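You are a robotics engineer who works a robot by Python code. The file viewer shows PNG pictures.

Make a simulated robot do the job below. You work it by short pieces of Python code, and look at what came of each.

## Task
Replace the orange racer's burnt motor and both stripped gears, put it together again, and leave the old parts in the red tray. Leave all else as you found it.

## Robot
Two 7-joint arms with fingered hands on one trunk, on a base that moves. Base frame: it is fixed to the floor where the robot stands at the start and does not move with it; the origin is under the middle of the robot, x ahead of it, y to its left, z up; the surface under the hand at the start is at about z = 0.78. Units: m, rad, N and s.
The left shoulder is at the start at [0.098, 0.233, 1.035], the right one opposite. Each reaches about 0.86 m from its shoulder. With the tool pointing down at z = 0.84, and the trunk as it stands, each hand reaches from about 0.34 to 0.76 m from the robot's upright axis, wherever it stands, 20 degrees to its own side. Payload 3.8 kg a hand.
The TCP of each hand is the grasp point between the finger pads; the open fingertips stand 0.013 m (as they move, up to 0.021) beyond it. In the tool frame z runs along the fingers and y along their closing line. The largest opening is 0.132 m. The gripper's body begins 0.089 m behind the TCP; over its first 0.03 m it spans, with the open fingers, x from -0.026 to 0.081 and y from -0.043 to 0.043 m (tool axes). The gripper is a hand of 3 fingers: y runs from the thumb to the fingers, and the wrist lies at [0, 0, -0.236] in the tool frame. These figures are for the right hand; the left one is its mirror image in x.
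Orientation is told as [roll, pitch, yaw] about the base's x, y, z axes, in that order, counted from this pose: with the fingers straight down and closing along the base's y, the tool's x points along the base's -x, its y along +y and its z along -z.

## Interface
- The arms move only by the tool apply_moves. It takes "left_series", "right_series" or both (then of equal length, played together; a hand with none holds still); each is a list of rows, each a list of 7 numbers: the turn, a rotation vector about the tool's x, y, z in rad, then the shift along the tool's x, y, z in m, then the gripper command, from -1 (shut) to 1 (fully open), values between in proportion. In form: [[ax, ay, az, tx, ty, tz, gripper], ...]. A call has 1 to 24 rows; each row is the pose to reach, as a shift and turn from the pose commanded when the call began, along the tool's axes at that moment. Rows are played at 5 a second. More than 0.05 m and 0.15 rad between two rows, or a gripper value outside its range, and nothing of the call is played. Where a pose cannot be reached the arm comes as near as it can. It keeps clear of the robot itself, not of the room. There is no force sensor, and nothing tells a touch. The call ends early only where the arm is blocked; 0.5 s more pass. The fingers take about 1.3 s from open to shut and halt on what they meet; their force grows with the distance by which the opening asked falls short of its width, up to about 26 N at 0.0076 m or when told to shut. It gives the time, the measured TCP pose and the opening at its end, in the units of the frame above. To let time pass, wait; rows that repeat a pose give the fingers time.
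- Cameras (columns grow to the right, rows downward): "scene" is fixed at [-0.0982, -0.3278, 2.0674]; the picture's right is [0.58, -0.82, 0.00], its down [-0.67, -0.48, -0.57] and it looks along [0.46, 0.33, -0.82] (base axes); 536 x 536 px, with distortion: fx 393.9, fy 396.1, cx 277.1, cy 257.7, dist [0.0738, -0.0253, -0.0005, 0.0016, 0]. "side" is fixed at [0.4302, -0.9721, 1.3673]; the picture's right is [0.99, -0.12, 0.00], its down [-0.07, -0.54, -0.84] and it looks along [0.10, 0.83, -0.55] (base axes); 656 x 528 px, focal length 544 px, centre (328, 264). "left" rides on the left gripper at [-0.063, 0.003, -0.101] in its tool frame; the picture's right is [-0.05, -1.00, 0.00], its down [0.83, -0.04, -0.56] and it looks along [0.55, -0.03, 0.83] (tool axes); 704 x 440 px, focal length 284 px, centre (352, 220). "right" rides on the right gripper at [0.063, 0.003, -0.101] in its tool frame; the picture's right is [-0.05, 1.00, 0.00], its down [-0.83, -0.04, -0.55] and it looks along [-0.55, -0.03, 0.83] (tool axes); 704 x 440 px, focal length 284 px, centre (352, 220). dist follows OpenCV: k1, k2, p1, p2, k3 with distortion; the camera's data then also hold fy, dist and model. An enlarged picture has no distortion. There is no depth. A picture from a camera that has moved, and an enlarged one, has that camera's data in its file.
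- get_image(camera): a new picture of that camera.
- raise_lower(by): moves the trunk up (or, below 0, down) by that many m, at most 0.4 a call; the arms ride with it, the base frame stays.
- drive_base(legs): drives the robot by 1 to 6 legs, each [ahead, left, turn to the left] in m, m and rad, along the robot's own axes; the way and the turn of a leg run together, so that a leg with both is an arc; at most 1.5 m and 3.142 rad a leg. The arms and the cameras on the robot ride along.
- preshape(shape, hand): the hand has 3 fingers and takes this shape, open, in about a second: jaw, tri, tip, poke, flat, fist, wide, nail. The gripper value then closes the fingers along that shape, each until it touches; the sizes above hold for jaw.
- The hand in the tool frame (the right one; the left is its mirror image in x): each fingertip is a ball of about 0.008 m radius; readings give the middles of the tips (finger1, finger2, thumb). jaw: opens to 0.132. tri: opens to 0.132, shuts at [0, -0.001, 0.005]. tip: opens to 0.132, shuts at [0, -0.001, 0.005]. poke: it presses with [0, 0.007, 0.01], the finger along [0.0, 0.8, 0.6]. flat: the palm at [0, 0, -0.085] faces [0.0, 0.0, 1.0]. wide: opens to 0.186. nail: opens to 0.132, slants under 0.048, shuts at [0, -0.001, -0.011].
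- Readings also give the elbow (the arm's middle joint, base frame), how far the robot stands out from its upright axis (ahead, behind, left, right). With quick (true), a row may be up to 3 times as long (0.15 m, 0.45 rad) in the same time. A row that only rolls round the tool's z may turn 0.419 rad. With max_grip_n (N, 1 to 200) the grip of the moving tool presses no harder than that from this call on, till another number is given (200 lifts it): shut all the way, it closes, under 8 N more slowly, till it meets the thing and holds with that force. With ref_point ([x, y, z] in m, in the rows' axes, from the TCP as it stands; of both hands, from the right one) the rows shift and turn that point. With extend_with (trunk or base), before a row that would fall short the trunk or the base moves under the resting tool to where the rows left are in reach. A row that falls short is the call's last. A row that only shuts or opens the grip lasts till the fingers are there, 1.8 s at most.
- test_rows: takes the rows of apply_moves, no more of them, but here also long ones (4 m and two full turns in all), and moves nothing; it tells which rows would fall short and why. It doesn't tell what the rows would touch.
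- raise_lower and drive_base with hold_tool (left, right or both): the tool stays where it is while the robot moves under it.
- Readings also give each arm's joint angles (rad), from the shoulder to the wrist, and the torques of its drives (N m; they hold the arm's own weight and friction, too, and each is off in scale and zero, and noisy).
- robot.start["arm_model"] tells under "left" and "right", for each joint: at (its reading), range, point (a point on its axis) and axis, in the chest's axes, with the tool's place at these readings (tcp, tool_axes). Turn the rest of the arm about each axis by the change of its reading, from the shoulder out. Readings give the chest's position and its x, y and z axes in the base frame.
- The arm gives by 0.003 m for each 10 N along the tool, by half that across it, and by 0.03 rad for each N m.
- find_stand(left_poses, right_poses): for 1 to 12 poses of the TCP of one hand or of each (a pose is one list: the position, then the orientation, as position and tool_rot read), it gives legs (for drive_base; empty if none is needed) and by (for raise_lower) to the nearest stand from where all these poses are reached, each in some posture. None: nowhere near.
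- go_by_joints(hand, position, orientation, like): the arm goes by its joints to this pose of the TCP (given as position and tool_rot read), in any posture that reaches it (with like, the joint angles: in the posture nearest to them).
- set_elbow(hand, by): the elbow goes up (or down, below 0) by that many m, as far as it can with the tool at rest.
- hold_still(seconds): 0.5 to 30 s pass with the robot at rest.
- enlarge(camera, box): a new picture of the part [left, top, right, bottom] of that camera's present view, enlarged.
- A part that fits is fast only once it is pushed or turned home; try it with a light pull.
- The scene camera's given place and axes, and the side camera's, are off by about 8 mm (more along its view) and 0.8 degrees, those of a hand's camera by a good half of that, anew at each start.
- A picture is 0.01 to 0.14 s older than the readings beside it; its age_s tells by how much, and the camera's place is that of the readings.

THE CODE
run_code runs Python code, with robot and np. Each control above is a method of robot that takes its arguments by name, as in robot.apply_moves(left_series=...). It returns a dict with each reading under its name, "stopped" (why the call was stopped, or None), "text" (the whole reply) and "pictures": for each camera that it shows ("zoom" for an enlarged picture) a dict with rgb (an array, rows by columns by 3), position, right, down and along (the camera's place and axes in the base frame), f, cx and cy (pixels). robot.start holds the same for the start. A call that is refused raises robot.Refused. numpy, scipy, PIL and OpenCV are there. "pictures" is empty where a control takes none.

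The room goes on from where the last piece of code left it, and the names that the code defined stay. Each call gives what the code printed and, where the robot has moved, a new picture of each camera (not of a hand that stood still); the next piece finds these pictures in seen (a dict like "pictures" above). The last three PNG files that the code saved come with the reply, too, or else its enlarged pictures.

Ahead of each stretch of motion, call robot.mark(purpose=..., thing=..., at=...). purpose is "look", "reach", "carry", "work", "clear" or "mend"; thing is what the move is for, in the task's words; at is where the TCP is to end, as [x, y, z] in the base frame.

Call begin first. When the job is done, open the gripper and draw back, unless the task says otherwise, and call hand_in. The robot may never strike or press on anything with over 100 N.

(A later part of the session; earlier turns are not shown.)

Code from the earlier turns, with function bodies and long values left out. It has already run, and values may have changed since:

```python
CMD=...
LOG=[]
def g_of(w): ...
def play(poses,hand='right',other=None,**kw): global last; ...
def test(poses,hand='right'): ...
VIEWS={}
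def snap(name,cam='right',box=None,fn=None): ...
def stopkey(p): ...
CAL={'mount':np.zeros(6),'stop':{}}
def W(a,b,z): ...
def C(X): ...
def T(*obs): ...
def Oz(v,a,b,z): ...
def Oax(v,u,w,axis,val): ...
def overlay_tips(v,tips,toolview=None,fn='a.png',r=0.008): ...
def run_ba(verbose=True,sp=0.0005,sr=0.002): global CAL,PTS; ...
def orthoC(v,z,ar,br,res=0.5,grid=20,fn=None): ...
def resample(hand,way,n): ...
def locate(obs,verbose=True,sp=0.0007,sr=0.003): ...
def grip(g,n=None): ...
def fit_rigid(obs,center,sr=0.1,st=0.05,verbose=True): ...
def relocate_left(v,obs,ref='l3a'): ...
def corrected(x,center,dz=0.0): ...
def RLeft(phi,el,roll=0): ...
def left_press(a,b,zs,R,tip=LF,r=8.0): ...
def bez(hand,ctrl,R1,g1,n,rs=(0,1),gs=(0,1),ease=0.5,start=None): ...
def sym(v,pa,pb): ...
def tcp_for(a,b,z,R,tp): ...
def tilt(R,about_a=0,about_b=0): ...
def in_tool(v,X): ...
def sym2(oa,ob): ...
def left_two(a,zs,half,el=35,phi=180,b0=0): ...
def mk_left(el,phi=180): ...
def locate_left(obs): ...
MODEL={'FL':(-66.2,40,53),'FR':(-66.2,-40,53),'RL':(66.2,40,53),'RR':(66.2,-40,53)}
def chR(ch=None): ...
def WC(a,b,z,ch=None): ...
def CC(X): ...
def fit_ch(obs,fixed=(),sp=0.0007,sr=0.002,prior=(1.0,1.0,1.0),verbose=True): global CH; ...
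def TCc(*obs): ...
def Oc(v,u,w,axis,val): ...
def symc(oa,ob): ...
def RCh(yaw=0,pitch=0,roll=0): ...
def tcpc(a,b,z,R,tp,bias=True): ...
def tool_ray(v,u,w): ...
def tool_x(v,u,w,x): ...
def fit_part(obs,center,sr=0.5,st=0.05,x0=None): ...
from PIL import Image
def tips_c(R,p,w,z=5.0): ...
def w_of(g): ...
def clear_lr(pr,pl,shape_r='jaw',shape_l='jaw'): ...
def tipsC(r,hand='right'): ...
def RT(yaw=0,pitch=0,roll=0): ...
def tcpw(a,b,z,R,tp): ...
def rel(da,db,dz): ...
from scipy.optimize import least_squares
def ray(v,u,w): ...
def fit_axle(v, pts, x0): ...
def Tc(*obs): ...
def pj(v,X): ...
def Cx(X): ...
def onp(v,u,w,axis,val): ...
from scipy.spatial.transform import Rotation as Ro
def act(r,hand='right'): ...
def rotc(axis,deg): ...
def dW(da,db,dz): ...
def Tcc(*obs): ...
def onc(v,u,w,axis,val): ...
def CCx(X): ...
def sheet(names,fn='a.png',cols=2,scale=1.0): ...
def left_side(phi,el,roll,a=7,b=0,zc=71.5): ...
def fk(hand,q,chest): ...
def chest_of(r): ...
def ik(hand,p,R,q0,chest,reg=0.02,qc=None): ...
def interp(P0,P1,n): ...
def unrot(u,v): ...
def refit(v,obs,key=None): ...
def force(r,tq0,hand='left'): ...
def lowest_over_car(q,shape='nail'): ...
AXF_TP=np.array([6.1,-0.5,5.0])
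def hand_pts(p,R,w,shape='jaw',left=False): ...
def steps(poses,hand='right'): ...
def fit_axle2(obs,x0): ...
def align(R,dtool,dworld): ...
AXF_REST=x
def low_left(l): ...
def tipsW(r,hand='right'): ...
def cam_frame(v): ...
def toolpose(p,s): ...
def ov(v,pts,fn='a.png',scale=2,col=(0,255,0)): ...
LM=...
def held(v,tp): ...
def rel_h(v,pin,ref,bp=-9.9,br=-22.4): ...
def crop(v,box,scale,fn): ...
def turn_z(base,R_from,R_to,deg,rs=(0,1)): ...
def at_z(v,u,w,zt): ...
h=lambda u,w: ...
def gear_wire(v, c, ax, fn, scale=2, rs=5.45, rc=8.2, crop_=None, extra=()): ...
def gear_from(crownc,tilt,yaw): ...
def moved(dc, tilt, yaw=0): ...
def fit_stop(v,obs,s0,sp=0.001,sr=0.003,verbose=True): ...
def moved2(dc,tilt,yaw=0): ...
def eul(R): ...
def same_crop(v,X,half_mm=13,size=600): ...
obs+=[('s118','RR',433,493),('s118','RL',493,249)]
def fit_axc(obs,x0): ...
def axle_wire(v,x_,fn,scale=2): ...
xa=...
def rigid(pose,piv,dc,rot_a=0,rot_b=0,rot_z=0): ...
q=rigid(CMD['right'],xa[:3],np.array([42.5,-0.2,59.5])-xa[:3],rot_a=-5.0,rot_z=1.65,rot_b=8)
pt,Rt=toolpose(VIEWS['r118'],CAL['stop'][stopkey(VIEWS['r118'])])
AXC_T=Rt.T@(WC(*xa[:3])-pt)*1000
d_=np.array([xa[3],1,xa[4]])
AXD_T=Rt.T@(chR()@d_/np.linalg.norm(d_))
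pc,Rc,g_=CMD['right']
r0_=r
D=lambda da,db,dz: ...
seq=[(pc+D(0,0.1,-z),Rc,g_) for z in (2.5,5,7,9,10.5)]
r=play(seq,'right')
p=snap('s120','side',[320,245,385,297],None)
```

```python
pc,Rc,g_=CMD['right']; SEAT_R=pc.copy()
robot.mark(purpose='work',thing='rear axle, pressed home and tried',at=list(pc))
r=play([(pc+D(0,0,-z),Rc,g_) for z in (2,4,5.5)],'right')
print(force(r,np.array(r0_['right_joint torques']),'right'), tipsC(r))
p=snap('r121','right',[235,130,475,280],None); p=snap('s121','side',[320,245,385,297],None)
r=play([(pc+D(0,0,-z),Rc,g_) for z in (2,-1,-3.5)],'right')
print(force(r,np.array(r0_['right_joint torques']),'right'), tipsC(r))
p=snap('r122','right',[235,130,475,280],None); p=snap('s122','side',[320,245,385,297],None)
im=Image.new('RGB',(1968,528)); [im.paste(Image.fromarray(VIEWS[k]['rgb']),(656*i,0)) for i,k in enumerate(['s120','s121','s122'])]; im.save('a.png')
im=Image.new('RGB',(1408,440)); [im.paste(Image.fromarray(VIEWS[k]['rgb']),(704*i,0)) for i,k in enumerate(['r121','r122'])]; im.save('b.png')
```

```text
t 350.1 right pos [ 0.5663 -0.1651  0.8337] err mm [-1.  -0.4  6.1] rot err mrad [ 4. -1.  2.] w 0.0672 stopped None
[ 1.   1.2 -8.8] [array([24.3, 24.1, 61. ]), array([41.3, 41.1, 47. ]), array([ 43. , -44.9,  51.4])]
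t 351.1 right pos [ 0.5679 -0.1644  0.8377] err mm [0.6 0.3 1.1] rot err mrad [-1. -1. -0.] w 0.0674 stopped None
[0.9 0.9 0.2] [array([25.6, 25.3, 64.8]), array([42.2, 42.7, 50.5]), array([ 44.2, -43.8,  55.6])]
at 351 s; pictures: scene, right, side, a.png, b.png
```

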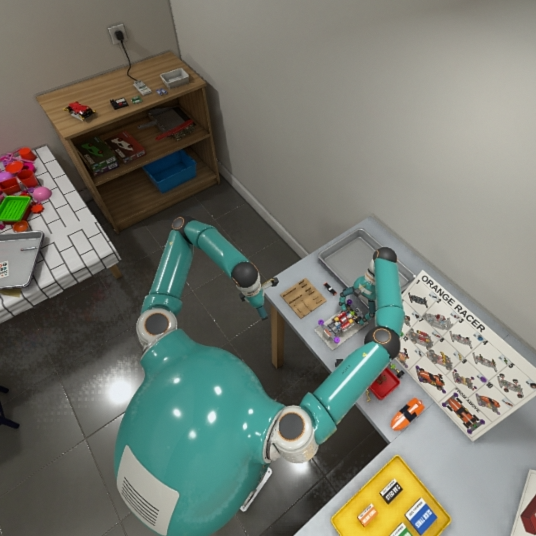

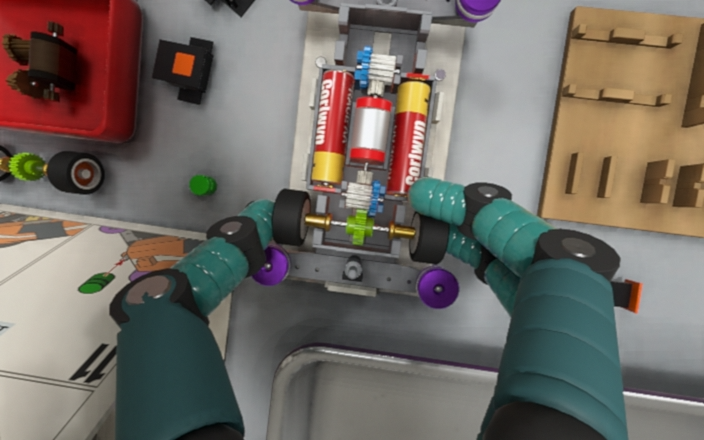

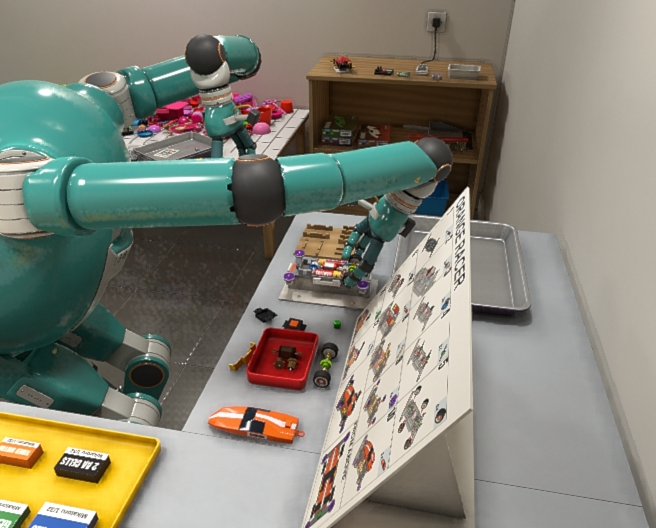

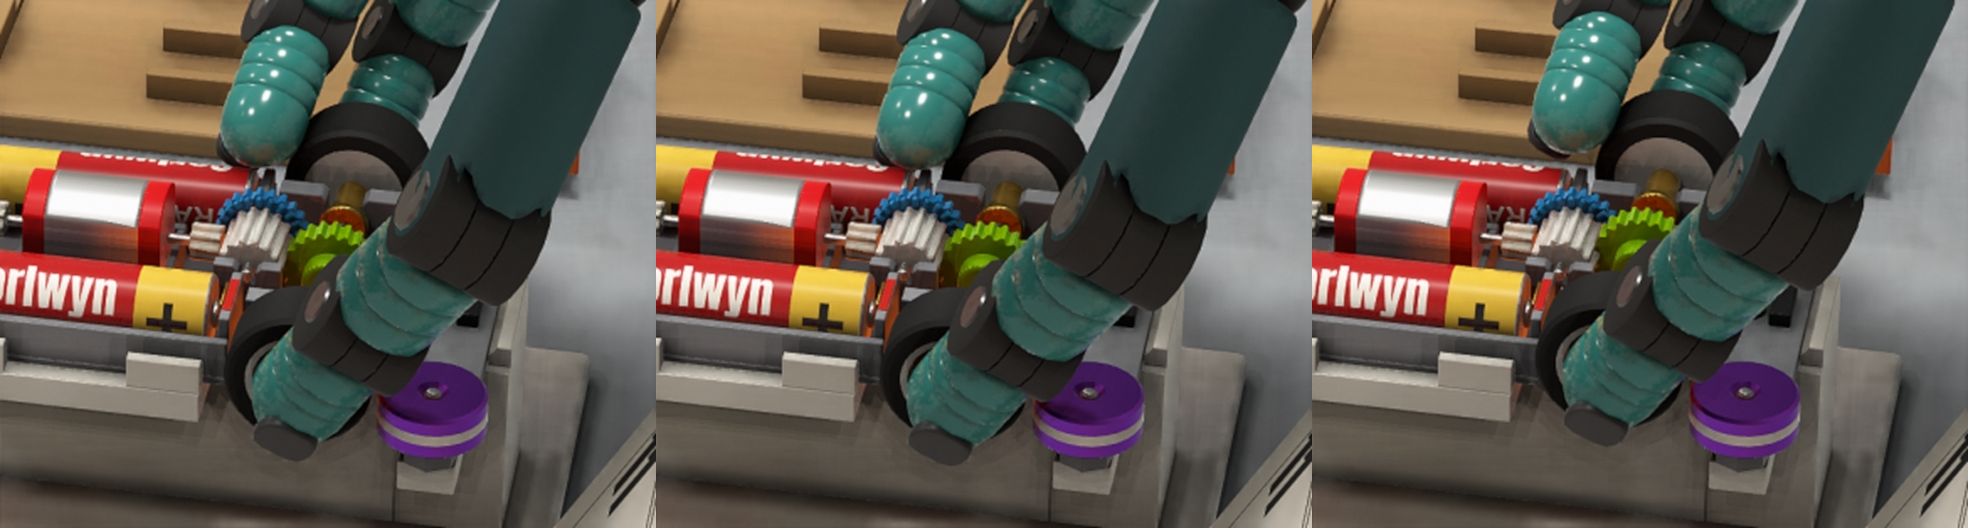

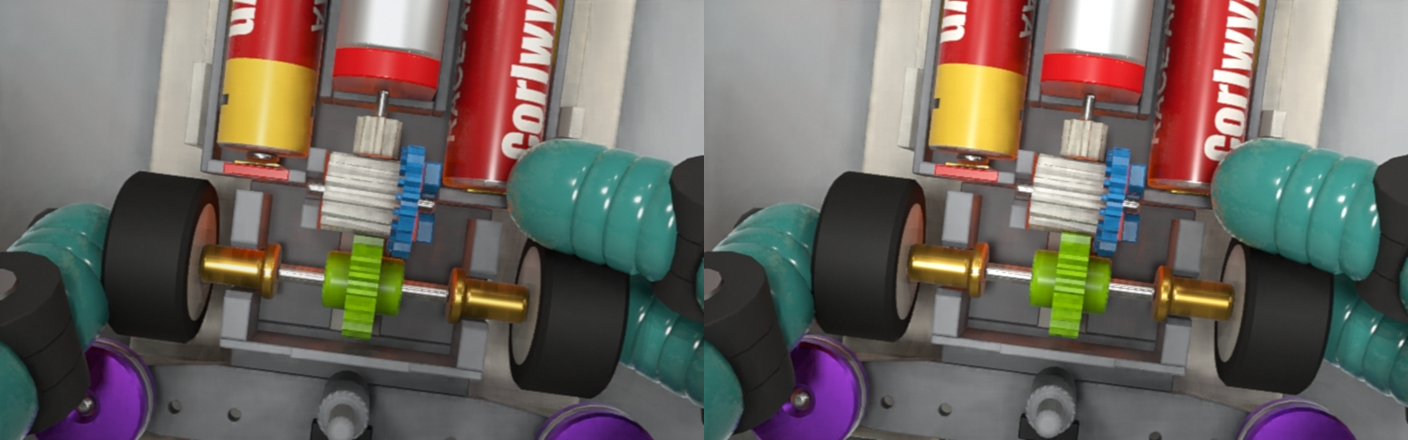

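```python
X=WC(42,14,52)
ks=['s55','s56','s57','s120','s121','s122']
im=Image.new('RGB',(1800,1200))
for i,k in enumerate(ks): im.paste(same_crop(k,X,24,600),(600*(i%3),600*(i//3)))
im.save('a.png')
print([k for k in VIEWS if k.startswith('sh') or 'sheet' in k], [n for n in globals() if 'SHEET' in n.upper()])
for i in (61,62,78,79):
    l=LOG[i]; print(i,np.round(l[2]['right_joint torques'],2), np.round(l[2]['left_joint torques'],2))
```

```text
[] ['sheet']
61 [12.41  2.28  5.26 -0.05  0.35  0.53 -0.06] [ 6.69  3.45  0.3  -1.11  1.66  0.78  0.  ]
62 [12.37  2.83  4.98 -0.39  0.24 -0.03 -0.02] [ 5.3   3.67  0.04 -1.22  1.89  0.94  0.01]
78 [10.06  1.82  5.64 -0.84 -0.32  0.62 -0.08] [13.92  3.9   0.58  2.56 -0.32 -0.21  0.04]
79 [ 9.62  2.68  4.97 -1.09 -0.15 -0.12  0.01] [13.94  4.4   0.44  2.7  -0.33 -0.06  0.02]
at 351 s; pictures: a.png
```

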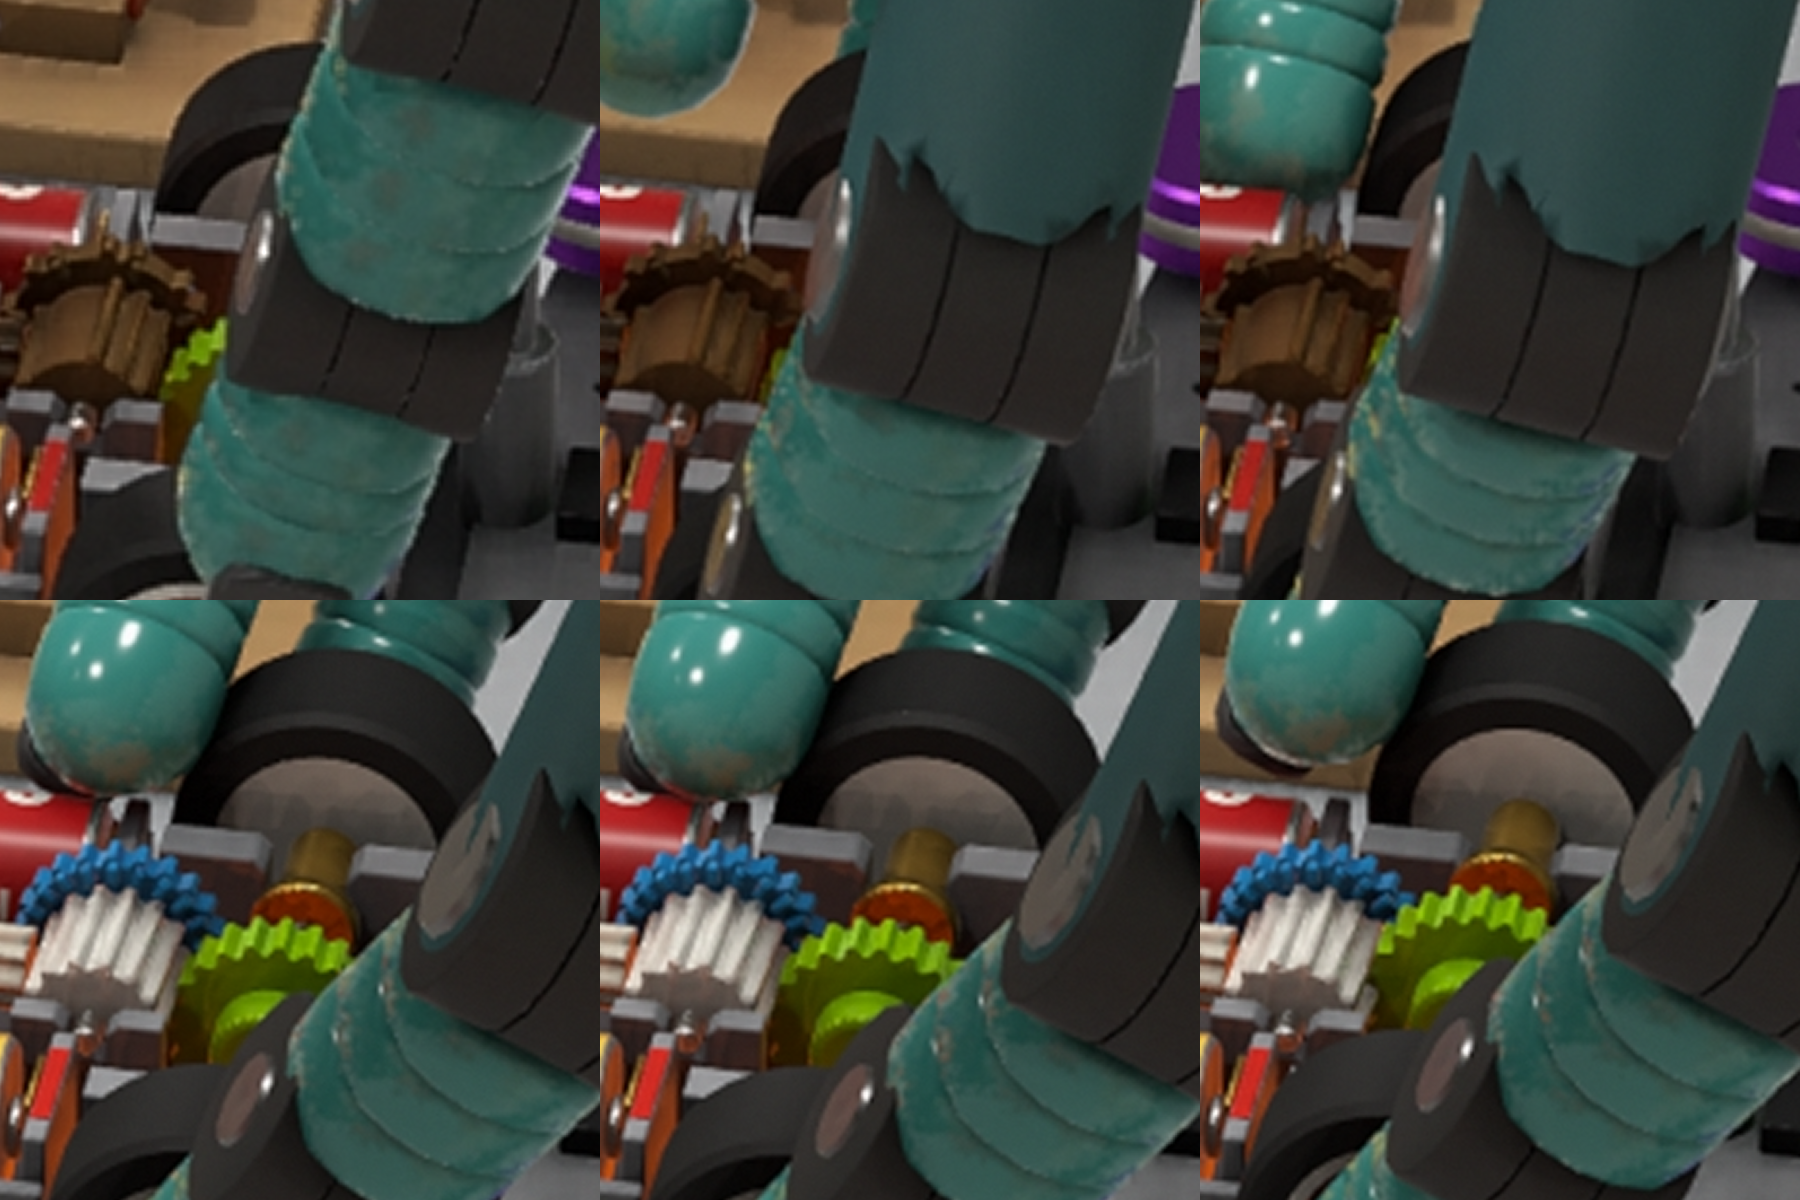

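```python
p=snap('c122','scene',[385,275,465,355],'a.png')
p=snap('c122b','scene',[440,300,536,396],'b.png')
p=snap('c122c','scene',[420,350,510,440],'c.png')
for f_ in ['a.png','b.png','c.png']:
    Image.open(f_).resize((1072,1072),Image.LANCZOS).save(f_)
```

```text
at 351 s; pictures: a.png, b.png, c.png
```

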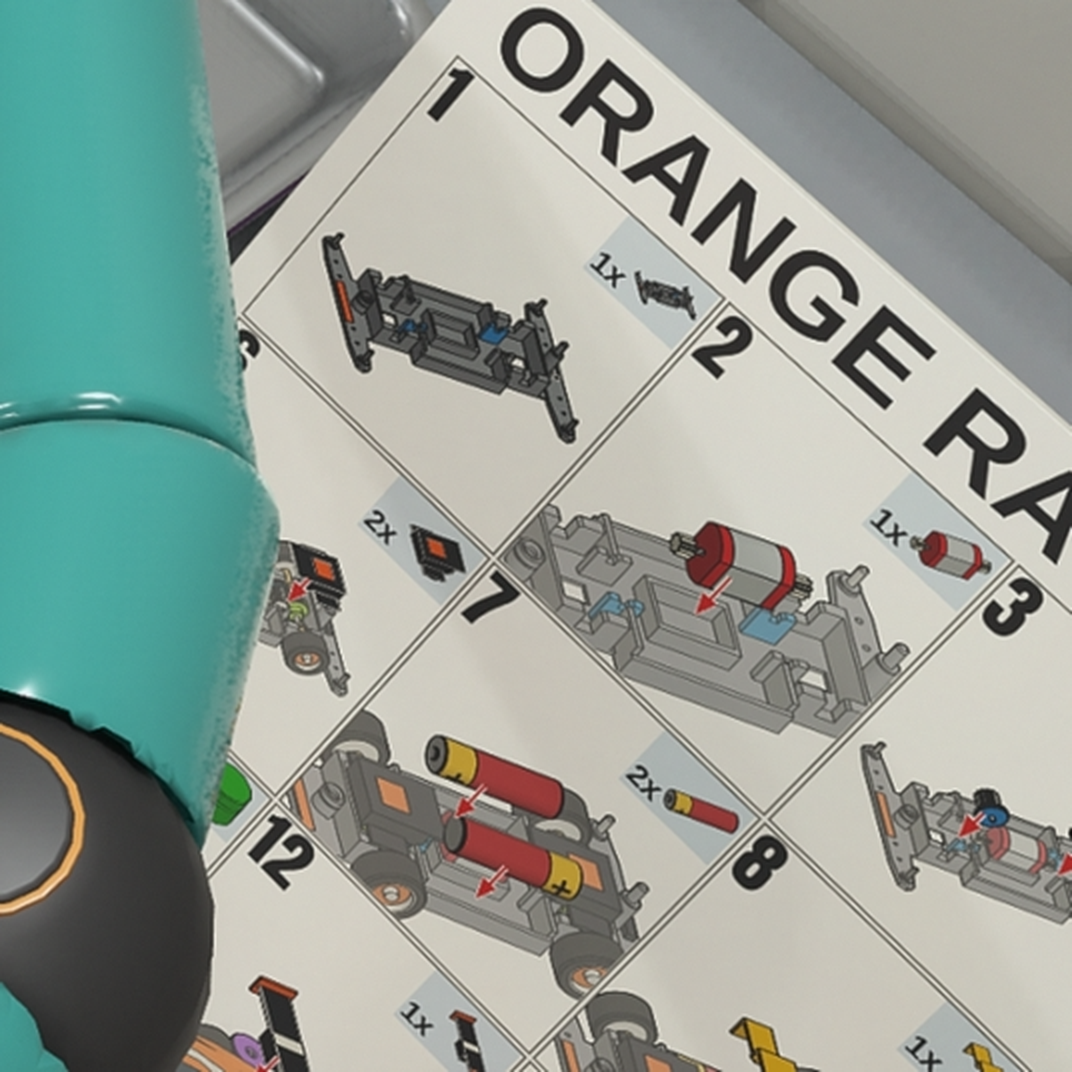

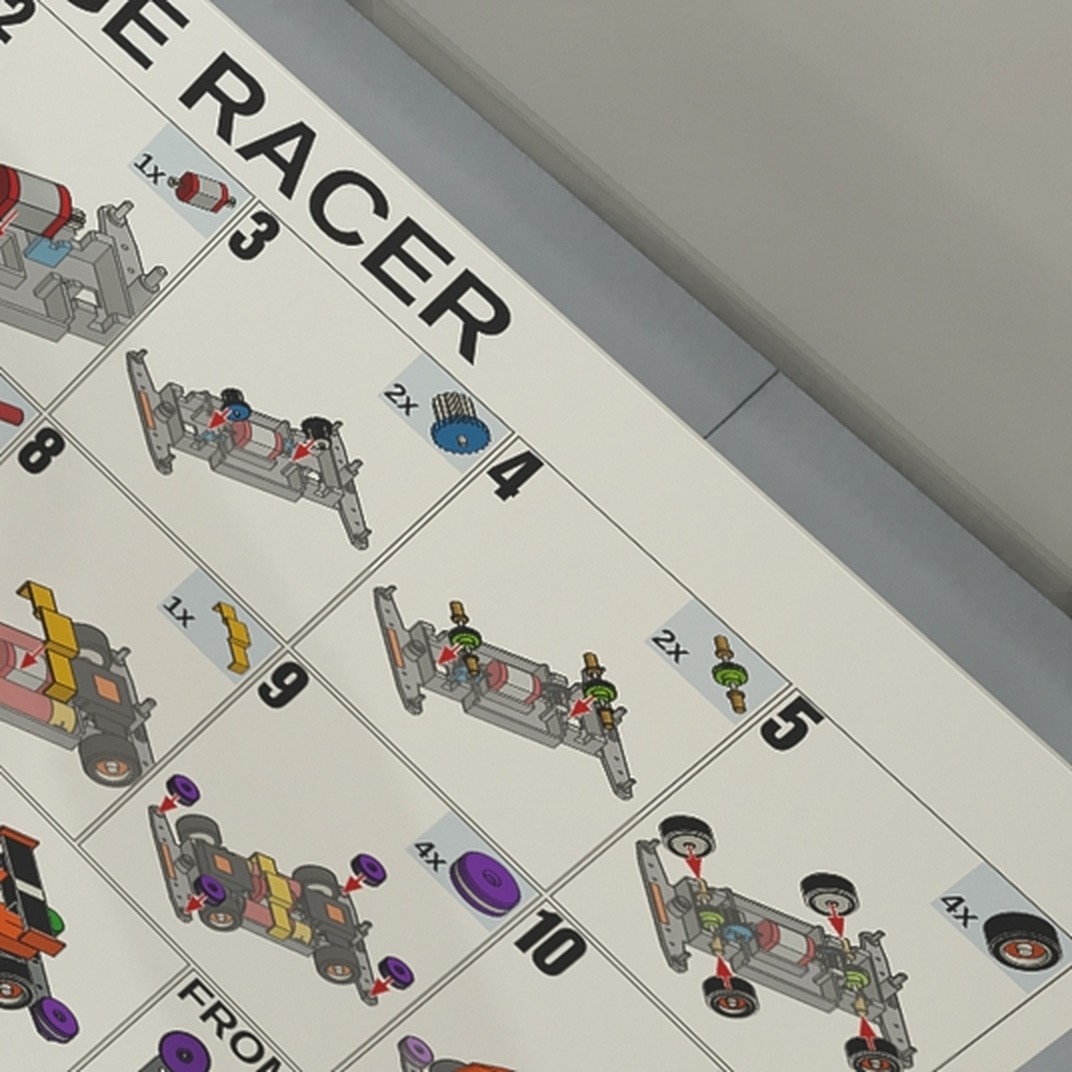

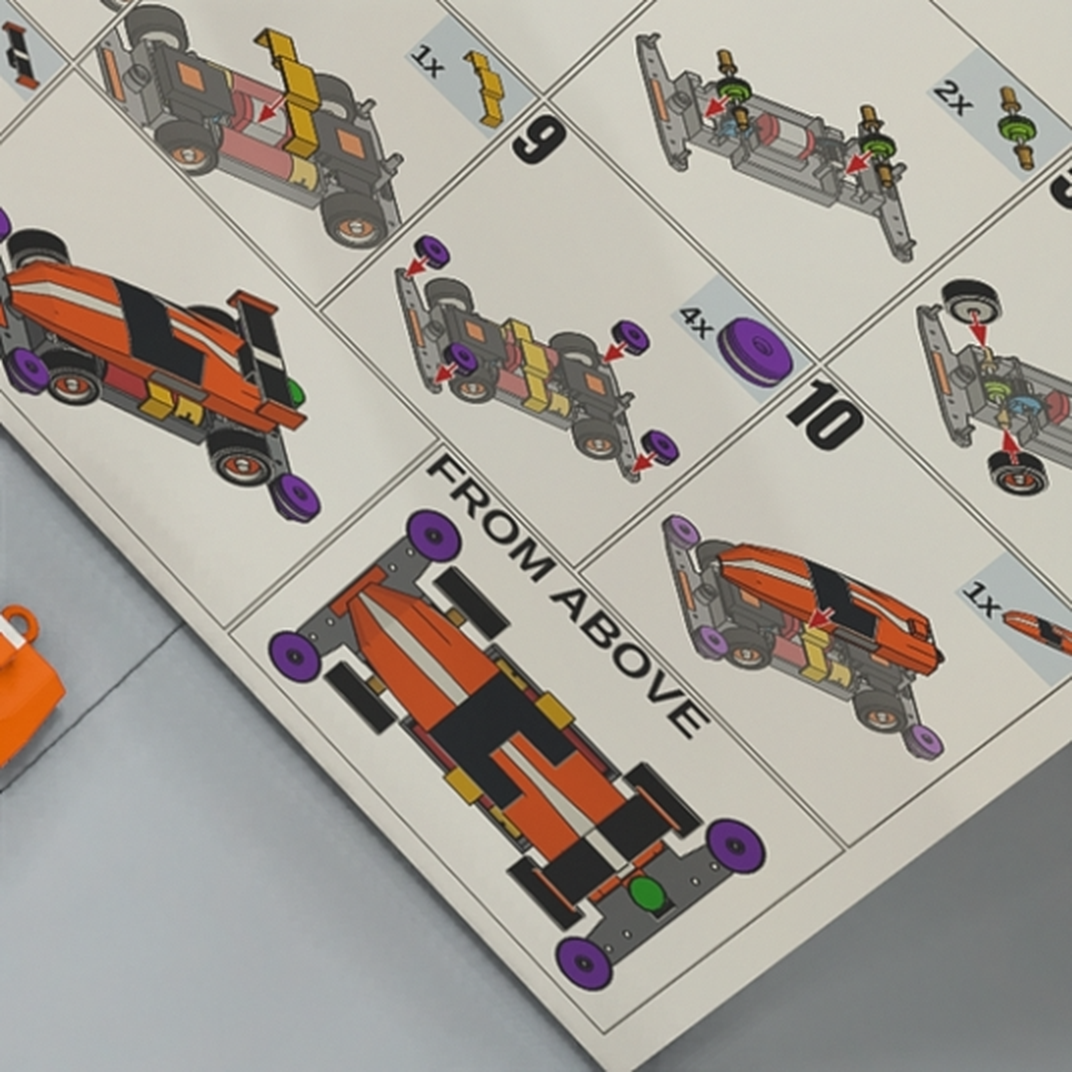

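```python
cur=CMD['right']; zc=49.0+3.5   # commanded axle centre height now
qa=rigid(cur,(42.5,-0.1,zc),(0,0,3.0),rot_b=4)
qb=rigid(cur,(42.5,-0.1,zc),(0,0,1.0),rot_b=7)
seat=rigid(cur,(42.5,-0.1,zc),(-0.2,0,-3.5),rot_b=7)
seq=[qa,qb,seat]+[(seat[0]+D(0,0,-z),seat[1],seat[2]) for z in (3,6,8.5)]
test(seq,'right')
r=play(seq,'right',max_grip_n=18)
print(force(r,np.array(r0_['right_joint torques']),'right'), tipsC(r))
p=snap('r123','right',[235,130,475,280],None); p=snap('s123','side',[320,245,385,297],None)
r=play([(seat[0]+D(0,0,-z),seat[1],seat[2]) for z in (4,0,-2.8)],'right')
print(force(r,np.array(r0_['right_joint torques']),'right'), tipsC(r))
p=snap('r124','right',[235,130,475,280],None); p=snap('s124','side',[320,245,385,297],None)
im=Image.new('RGB',(1800,600))
for i,k in enumerate(['s121','s123','s124']): im.paste(same_crop(k,WC(42,0,52),32,600),(600*i,0))
im.save('a.png')
sheet(['r123','r124'],'b.png')
```

```text
every row is in reach
right fingertips at the last pose, as now bent (base frame): [[0.563, -0.134, 0.835], [0.582, -0.122, 0.818], [0.559, -0.206, 0.822]]
t 352.8 right pos [ 0.566  -0.1646  0.8323] err mm [-1.6  0.2  7.3] rot err mrad [ 5. -3. -2.] w 0.0669 stopped None
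[  2.4   1.2 -10.9] [array([24.9, 24.5, 61.2]), array([39.8, 41.4, 45.7]), array([ 42.1, -44.5,  49.4])]
t 353.9 right pos [ 0.5664 -0.1635  0.837 ] err mm [-1.2  1.3  0.7] rot err mrad [ 1.  1. -2.] w 0.0673 stopped None
[ 2.4 -0.3  0.1] [array([24.6, 27.6, 66.4]), array([40.1, 43.2, 49.3]), array([ 42.4, -44.2,  53.3])]
at 354 s; pictures: scene, right, side, a.png, b.png
```

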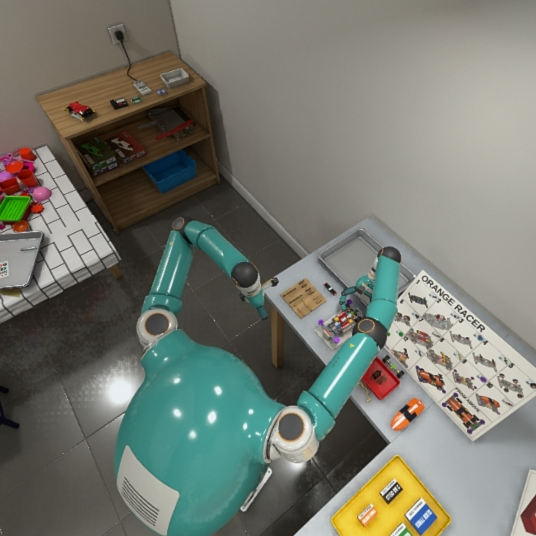

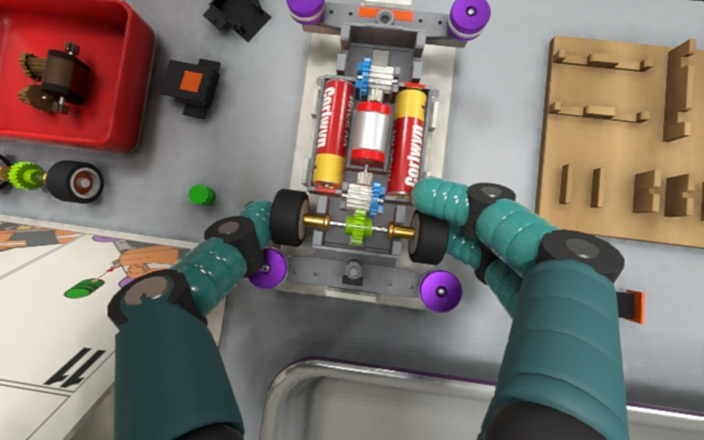

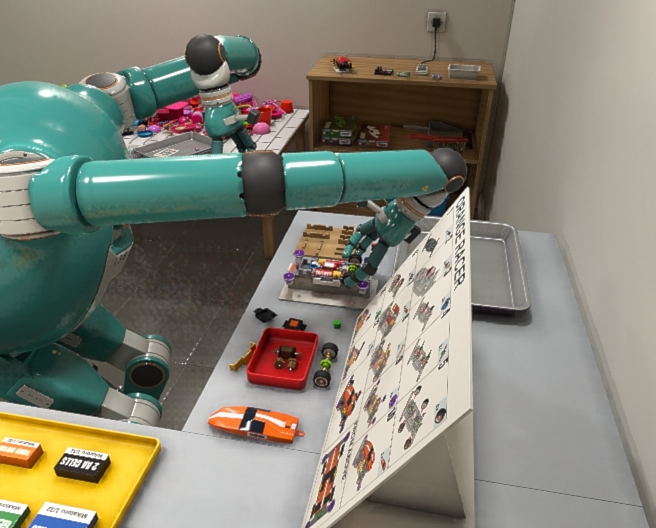

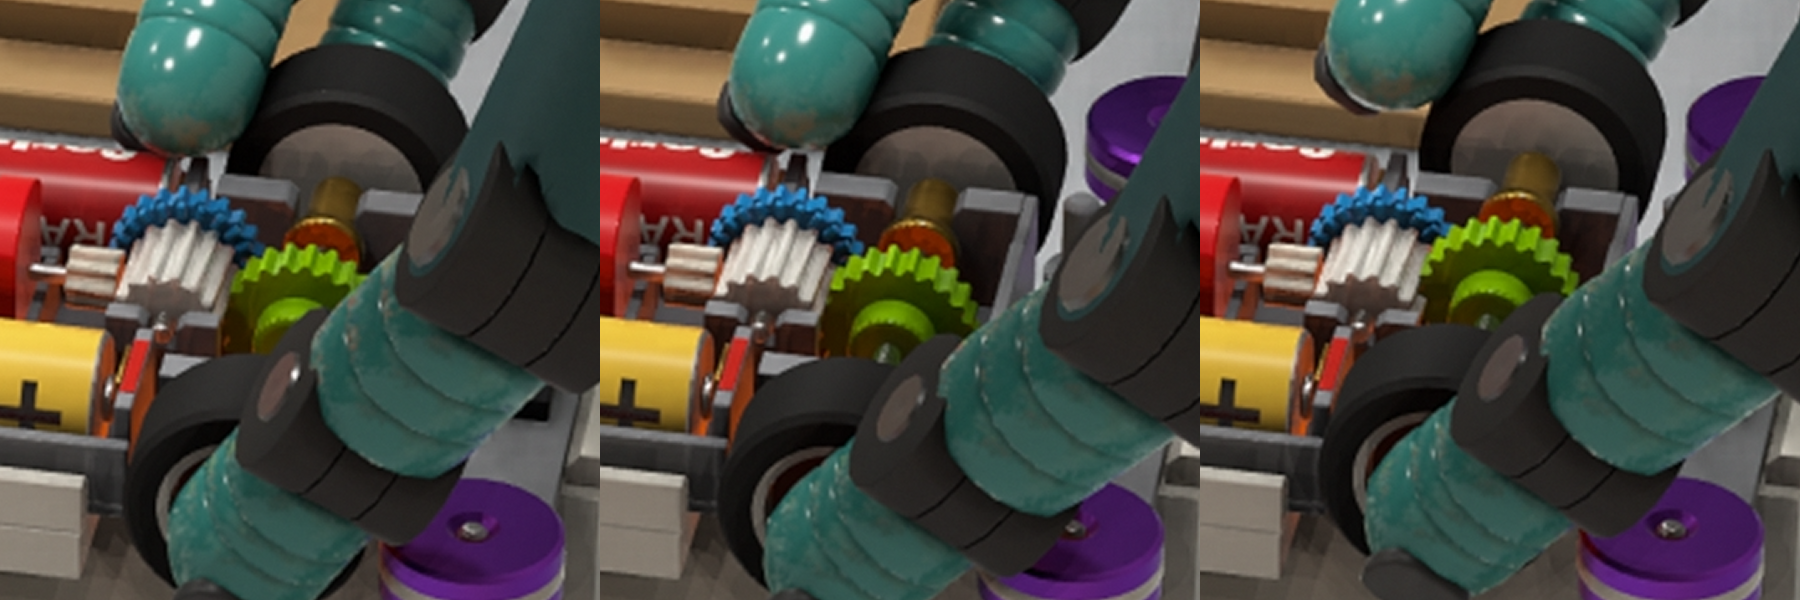

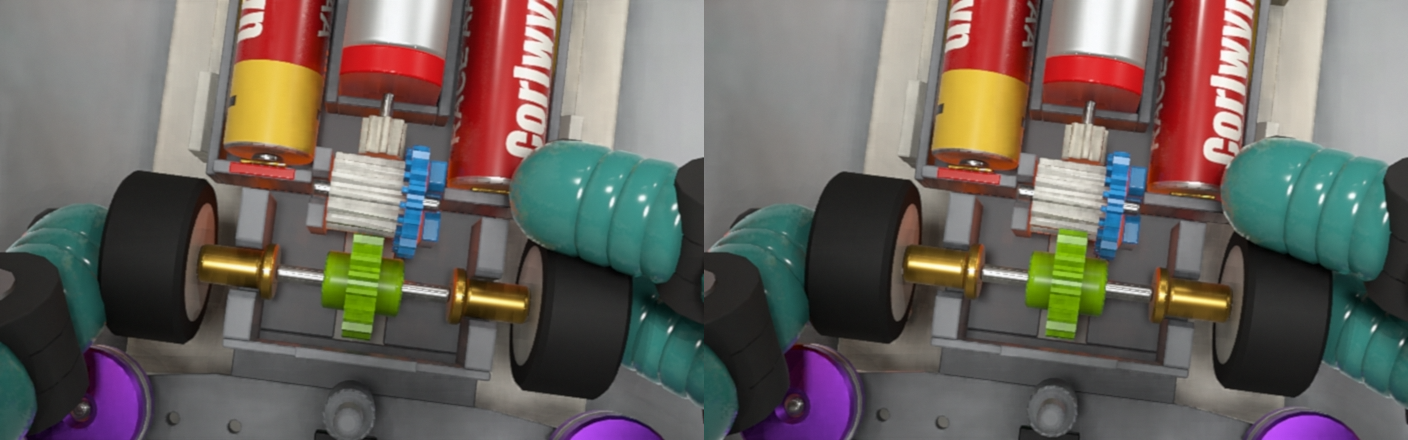

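```python
robot.mark(purpose='carry',thing='rear axle',at=list(seat[0]))
gR=g_of(0.088)
r=play([(seat[0]+D(0,0,0.5),seat[1],seat[2]),(seat[0]+D(0,0,-2.0),seat[1],seat[2]),(seat[0]+D(0,0,-2.0),seat[1],gR)],'right')
p=snap('s125f','side',None,None); p=snap('c125f','scene',None,None)
print(Tc(('s125f',468,188),('c125f',421,270)))
p=snap('r125','right',[235,130,475,280],'b.png'); p=snap('s125','side',[320,245,385,297],None)
im=Image.new('RGB',(1200,600))
for i,k in enumerate(['s123','s125']): im.paste(same_crop(k,WC(42,0,52),32,600),(600*i,0))
im.save('a.png')
print(tipsC(r))
```

```text
t 355.6 right pos [ 0.5665 -0.1637  0.8325] err mm [-1.1  1.1  1. ] rot err mrad [ 1.  1. -2.] w 0.0875 stopped None
(array([214. , -83.4, 265.9]), [0.14, 0.14])
[array([17.6, 47.2, 56.8]), array([36.5, 52.2, 41.6]), array([ 43.6, -53.8,  48.3])]
at 356 s; pictures: scene, right, side, b.png, a.png
```

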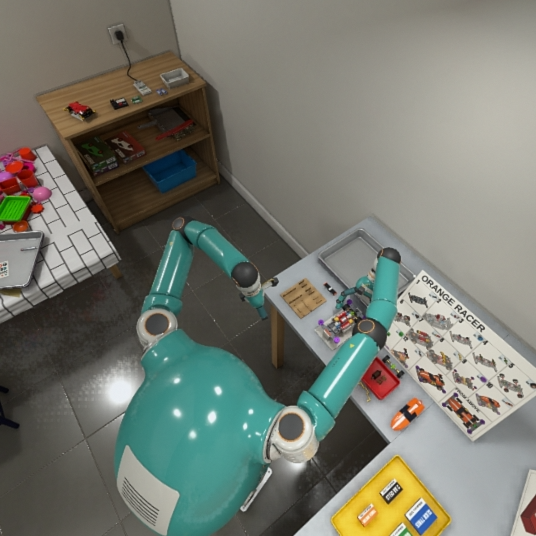

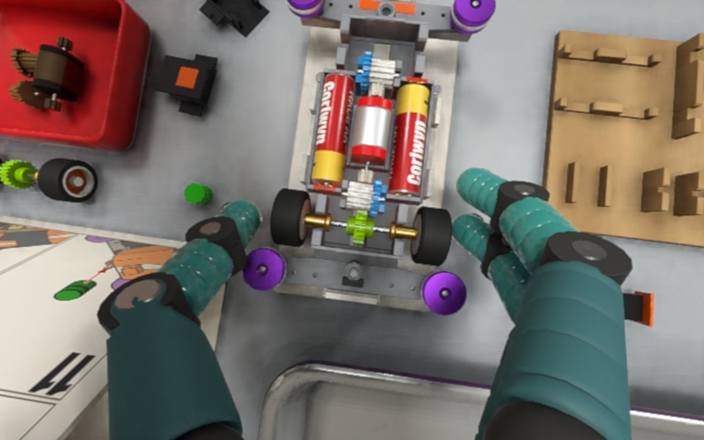

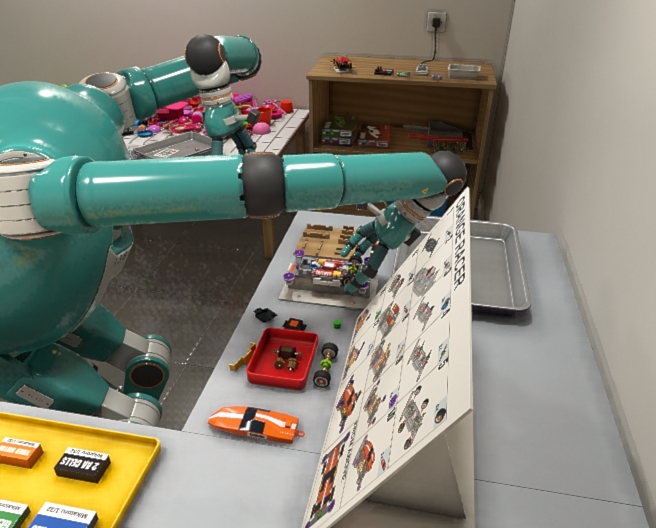

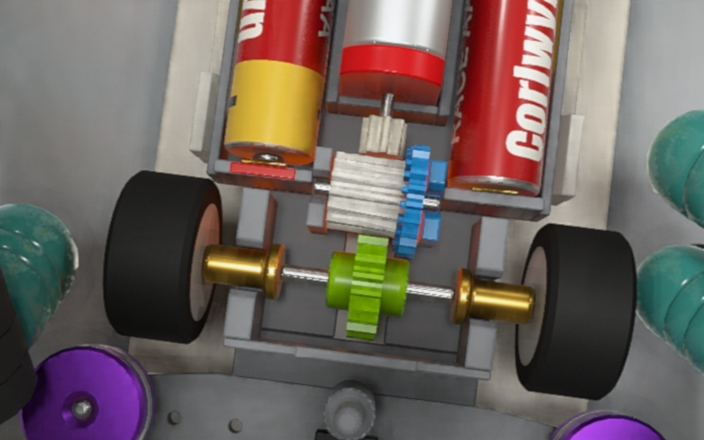

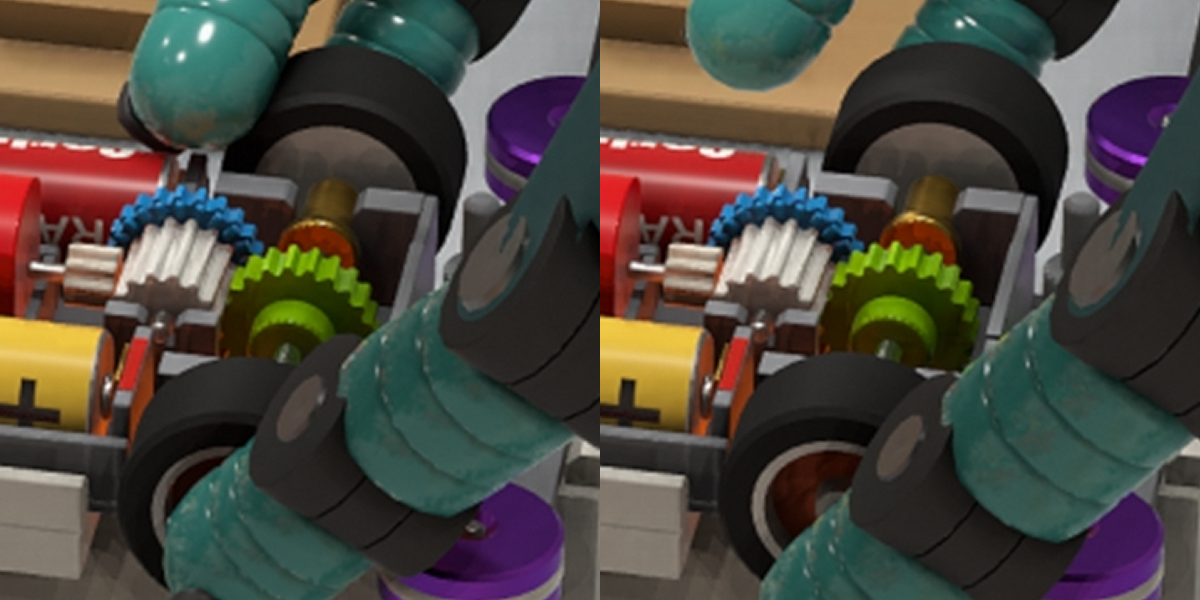

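```python
def sheet_clear(q,shape='nail',left=False):
    Pn,rn=hand_pts(q[0],q[1],w_of(q[2]),shape,left)
    n_=np.array([-266.,0,151.]); n_/=np.linalg.norm(n_); dist=(Pn-np.array([63,0,0]))@n_
    side_=np.maximum(Pn[:,1]+78,0); top=np.maximum((Pn-np.array([214,0,266]))@np.array([151,0,266.])/306,0)
    return round(float((np.sqrt(np.maximum(dist,0)**2+side_**2+top**2)-rn).min()),1)
RFP=RT(-7.3,-16,0)
hov=tcpw(33.3,-208.3,13+27,RFP,AXF_TP)
pc,Rc,g_=CMD['right']
seq=bez('right',[pc+dW(-3,0,70),pc+dW(-20,-60,70),hov+dW(-10,10,60),hov],RFP,g_of(0.084),15,rs=(0.12,0.6),gs=(0.5,1),ease=0.7)
print(steps(seq,'right')); test(seq,'right')
print([sheet_clear(q) for q in seq]); print([lowest_over_car(q) for q in seq]); print([tuple(float(x) for x in np.round(C(q[0]))) for q in seq])
```

```text
(np.float64(0.023772819492785546), np.float64(0.13517486466524803))
every row is in reach
right fingertips at the last pose, as now bent (base frame): [[0.516, -0.309, 0.821], [0.538, -0.318, 0.827], [0.483, -0.409, 0.821]]
[29.4, 35.7, 49.9, 61.1, 68.4, 72.7, 71.0, 59.7, 54.3, 50.0, 44.4, 37.7, 30.4, 23.8, 19.1]
[39.1, 50.9, 65.4, 78.9, 88.0, 92.9, 94.2, 105.9, None, None, None, None, None, None, None]
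[(39.0, -3.0, 59.0), (38.0, -5.0, 71.0), (36.0, -11.0, 85.0), (34.0, -24.0, 98.0), (31.0, -43.0, 105.0), (29.0, -65.0, 109.0), (28.0, -88.0, 108.0), (28.0, -112.0, 106.0), (28.0, -135.0, 101.0), (29.0, -156.0, 94.0), (31.0, -175.0, 85.0), (33.0, -190.0, 75.0), (35.0, -201.0, 64.0), (37.0, -207.0, 53.0), (38.0, -209.0, 46.0)]
at 356 s; pictures: scene, side
```

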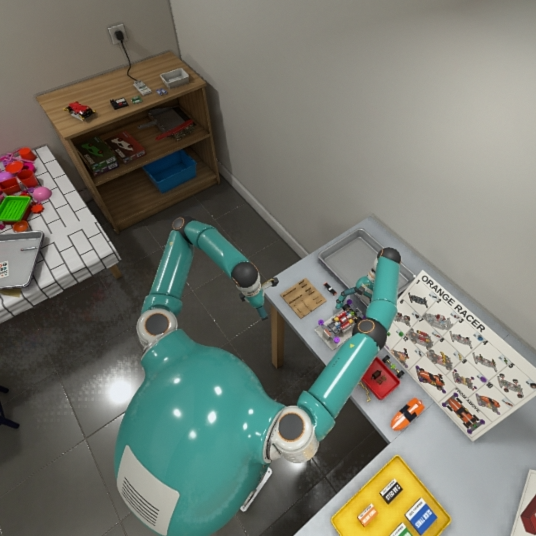

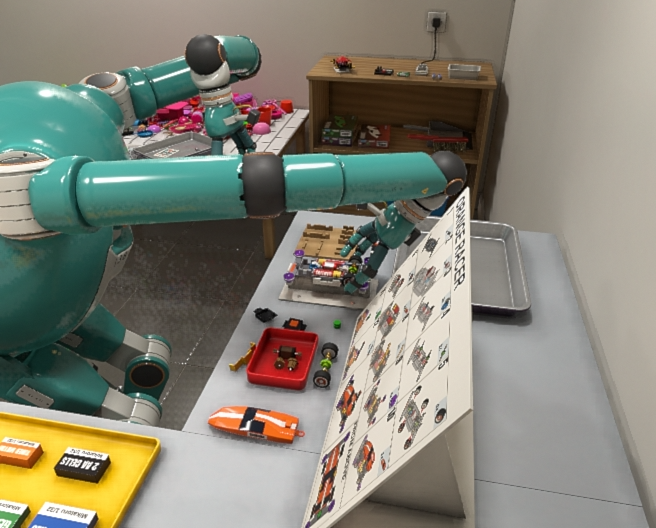

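```python
robot.mark(purpose='reach',thing='front axle',at=list(hov+dW(0,0,-27)))
r=play(seq,'right')
p=snap('r126','right',[205,110,505,298],None)
d=np.array([AXF_REST[3],1,AXF_REST[4]]); d/=np.linalg.norm(d)
ov('r126',[W(*(AXF_REST[:3]+d*s)) for s in (-25.3,-14.4,0,14.4,25.3)],'a.png')
p=snap('s126','side',[285,305,385,405],'b.png')
print(tipsW(r))
```

```text
t 359.1 right pos [ 0.5038 -0.3596  0.8267] err mm [-0.4  1.4  0.7] rot err mrad [-3. -3.  1.] w 0.085 stopped None
[array([  32.9, -156.5,   40.3]), array([  56.1, -159.3,   47.2]), array([  31.7, -257.9,   41.1])]
at 359 s; pictures: scene, right, side, a.png, b.png
```

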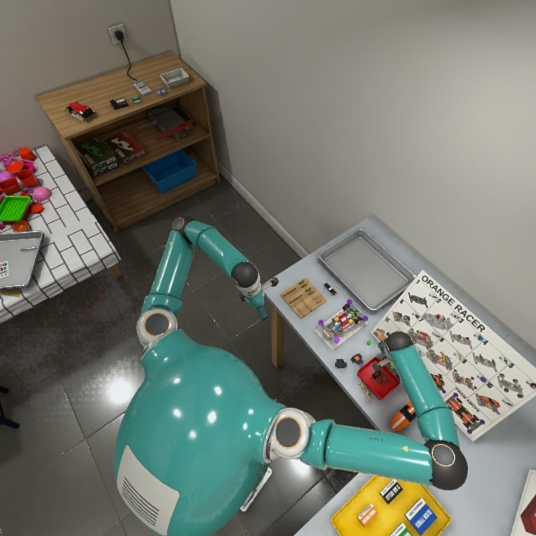

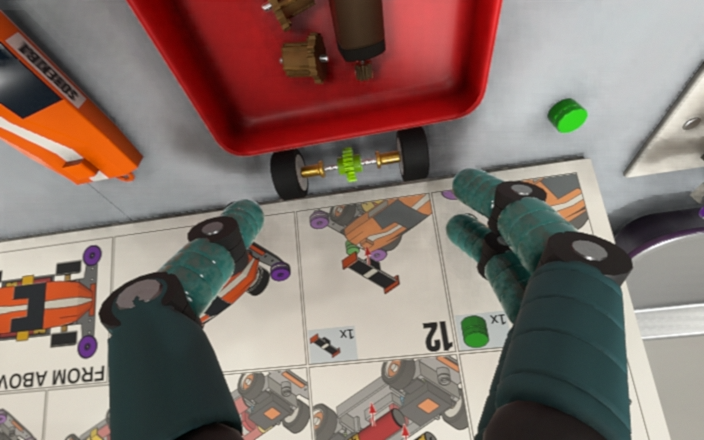

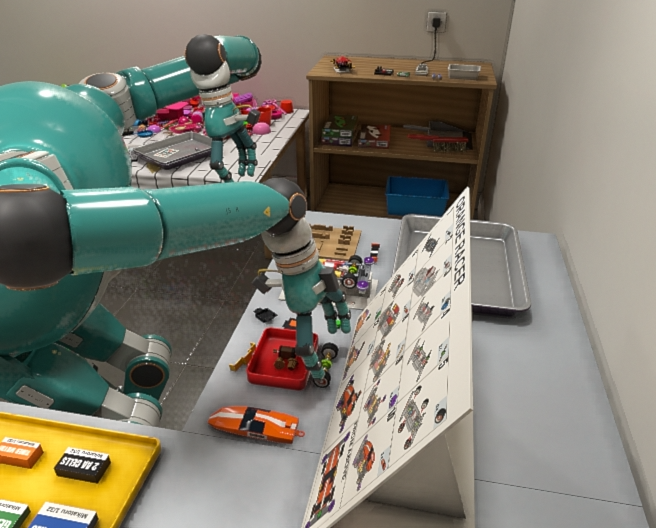

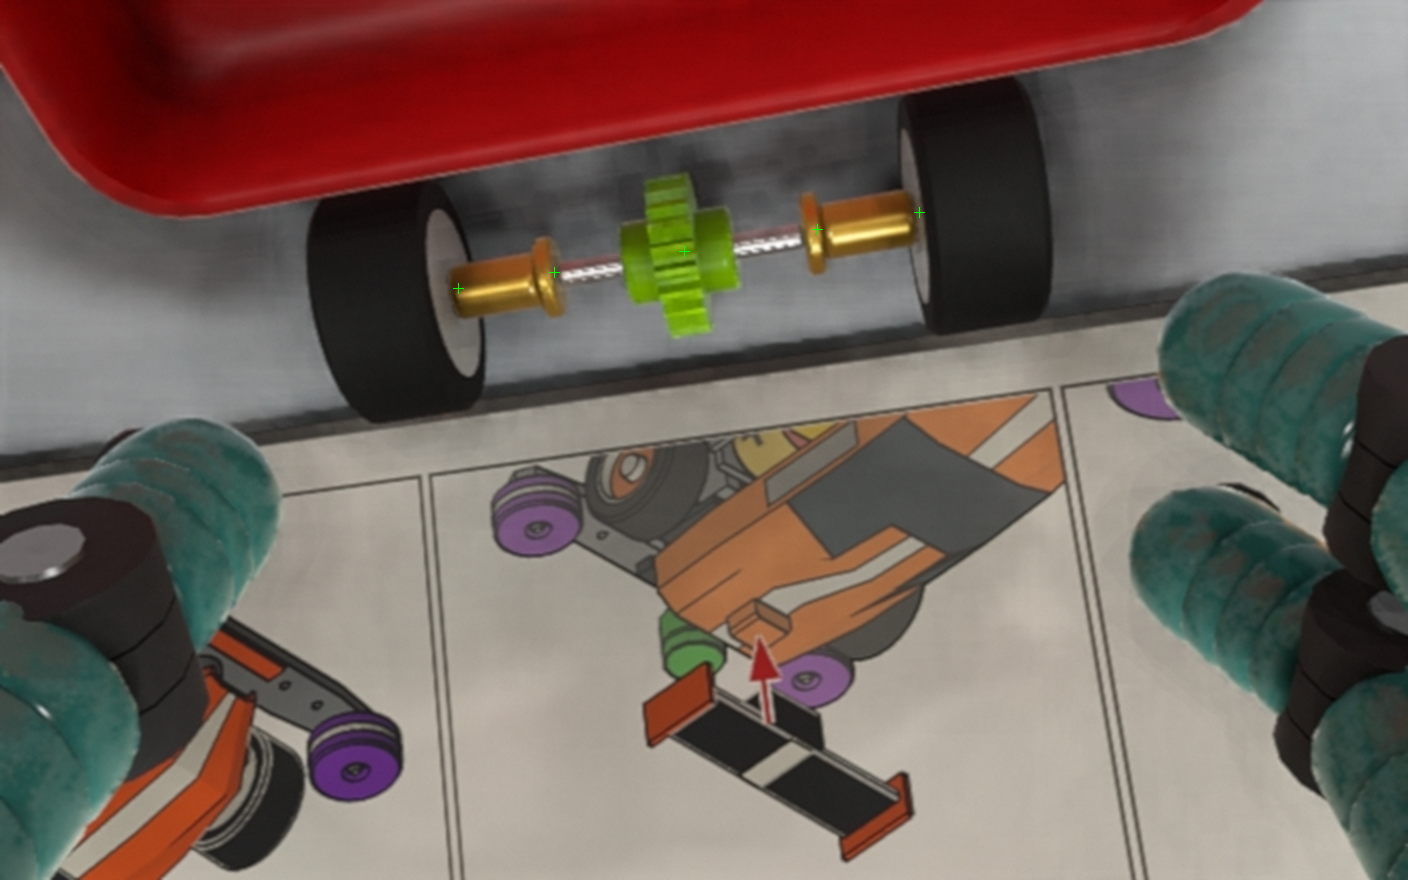

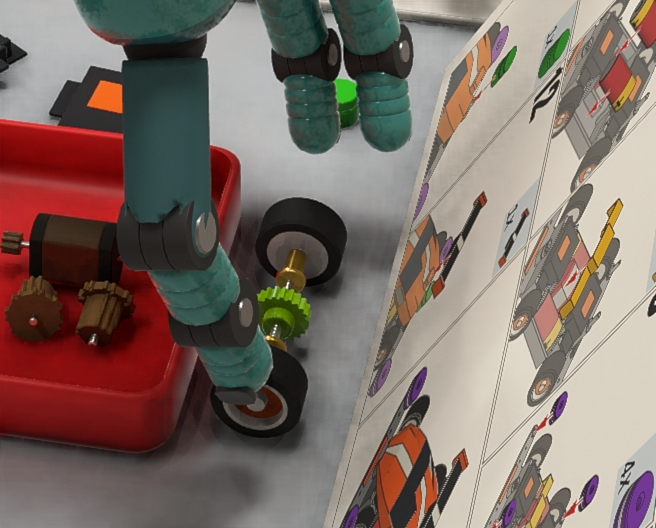

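```python
print(onp('r126',*h(1100,328),2,1.5),onp('r126',*h(1350,290),2,1.5),onp('r126',*h(500,412),2,1.5))
for s,u,w in [(-25.3,455,293),(-14.4,547,277),(14.4,814,233),(25.3,913,217)]: print(s,onp('r126',*h(u,w),2,12.5))
RFP=RT(-7.8,-17,0)
tgt=tcpw(33.5,-208.8,13.3,RFP,AXF_TP)
seq=bez('right',[tgt],RFP,g_of(0.082),5,gs=(0.3,1))
print([sheet_clear(q) for q in seq])
```

```text
[  65.2 -159.6    1.5] [  65.3 -128.7    1.5] [  63.6 -238.3    1.5]
-25.3 [  34.1 -234.3   12.5]
-14.4 [  34.  -223.8   12.5]
14.4 [  34.  -194.3   12.5]
25.3 [  34.1 -183.7   12.5]
[17.1, 14.1, 10.8, 7.9, 5.9]
at 359 s; pictures: none, as the robot has not moved
```

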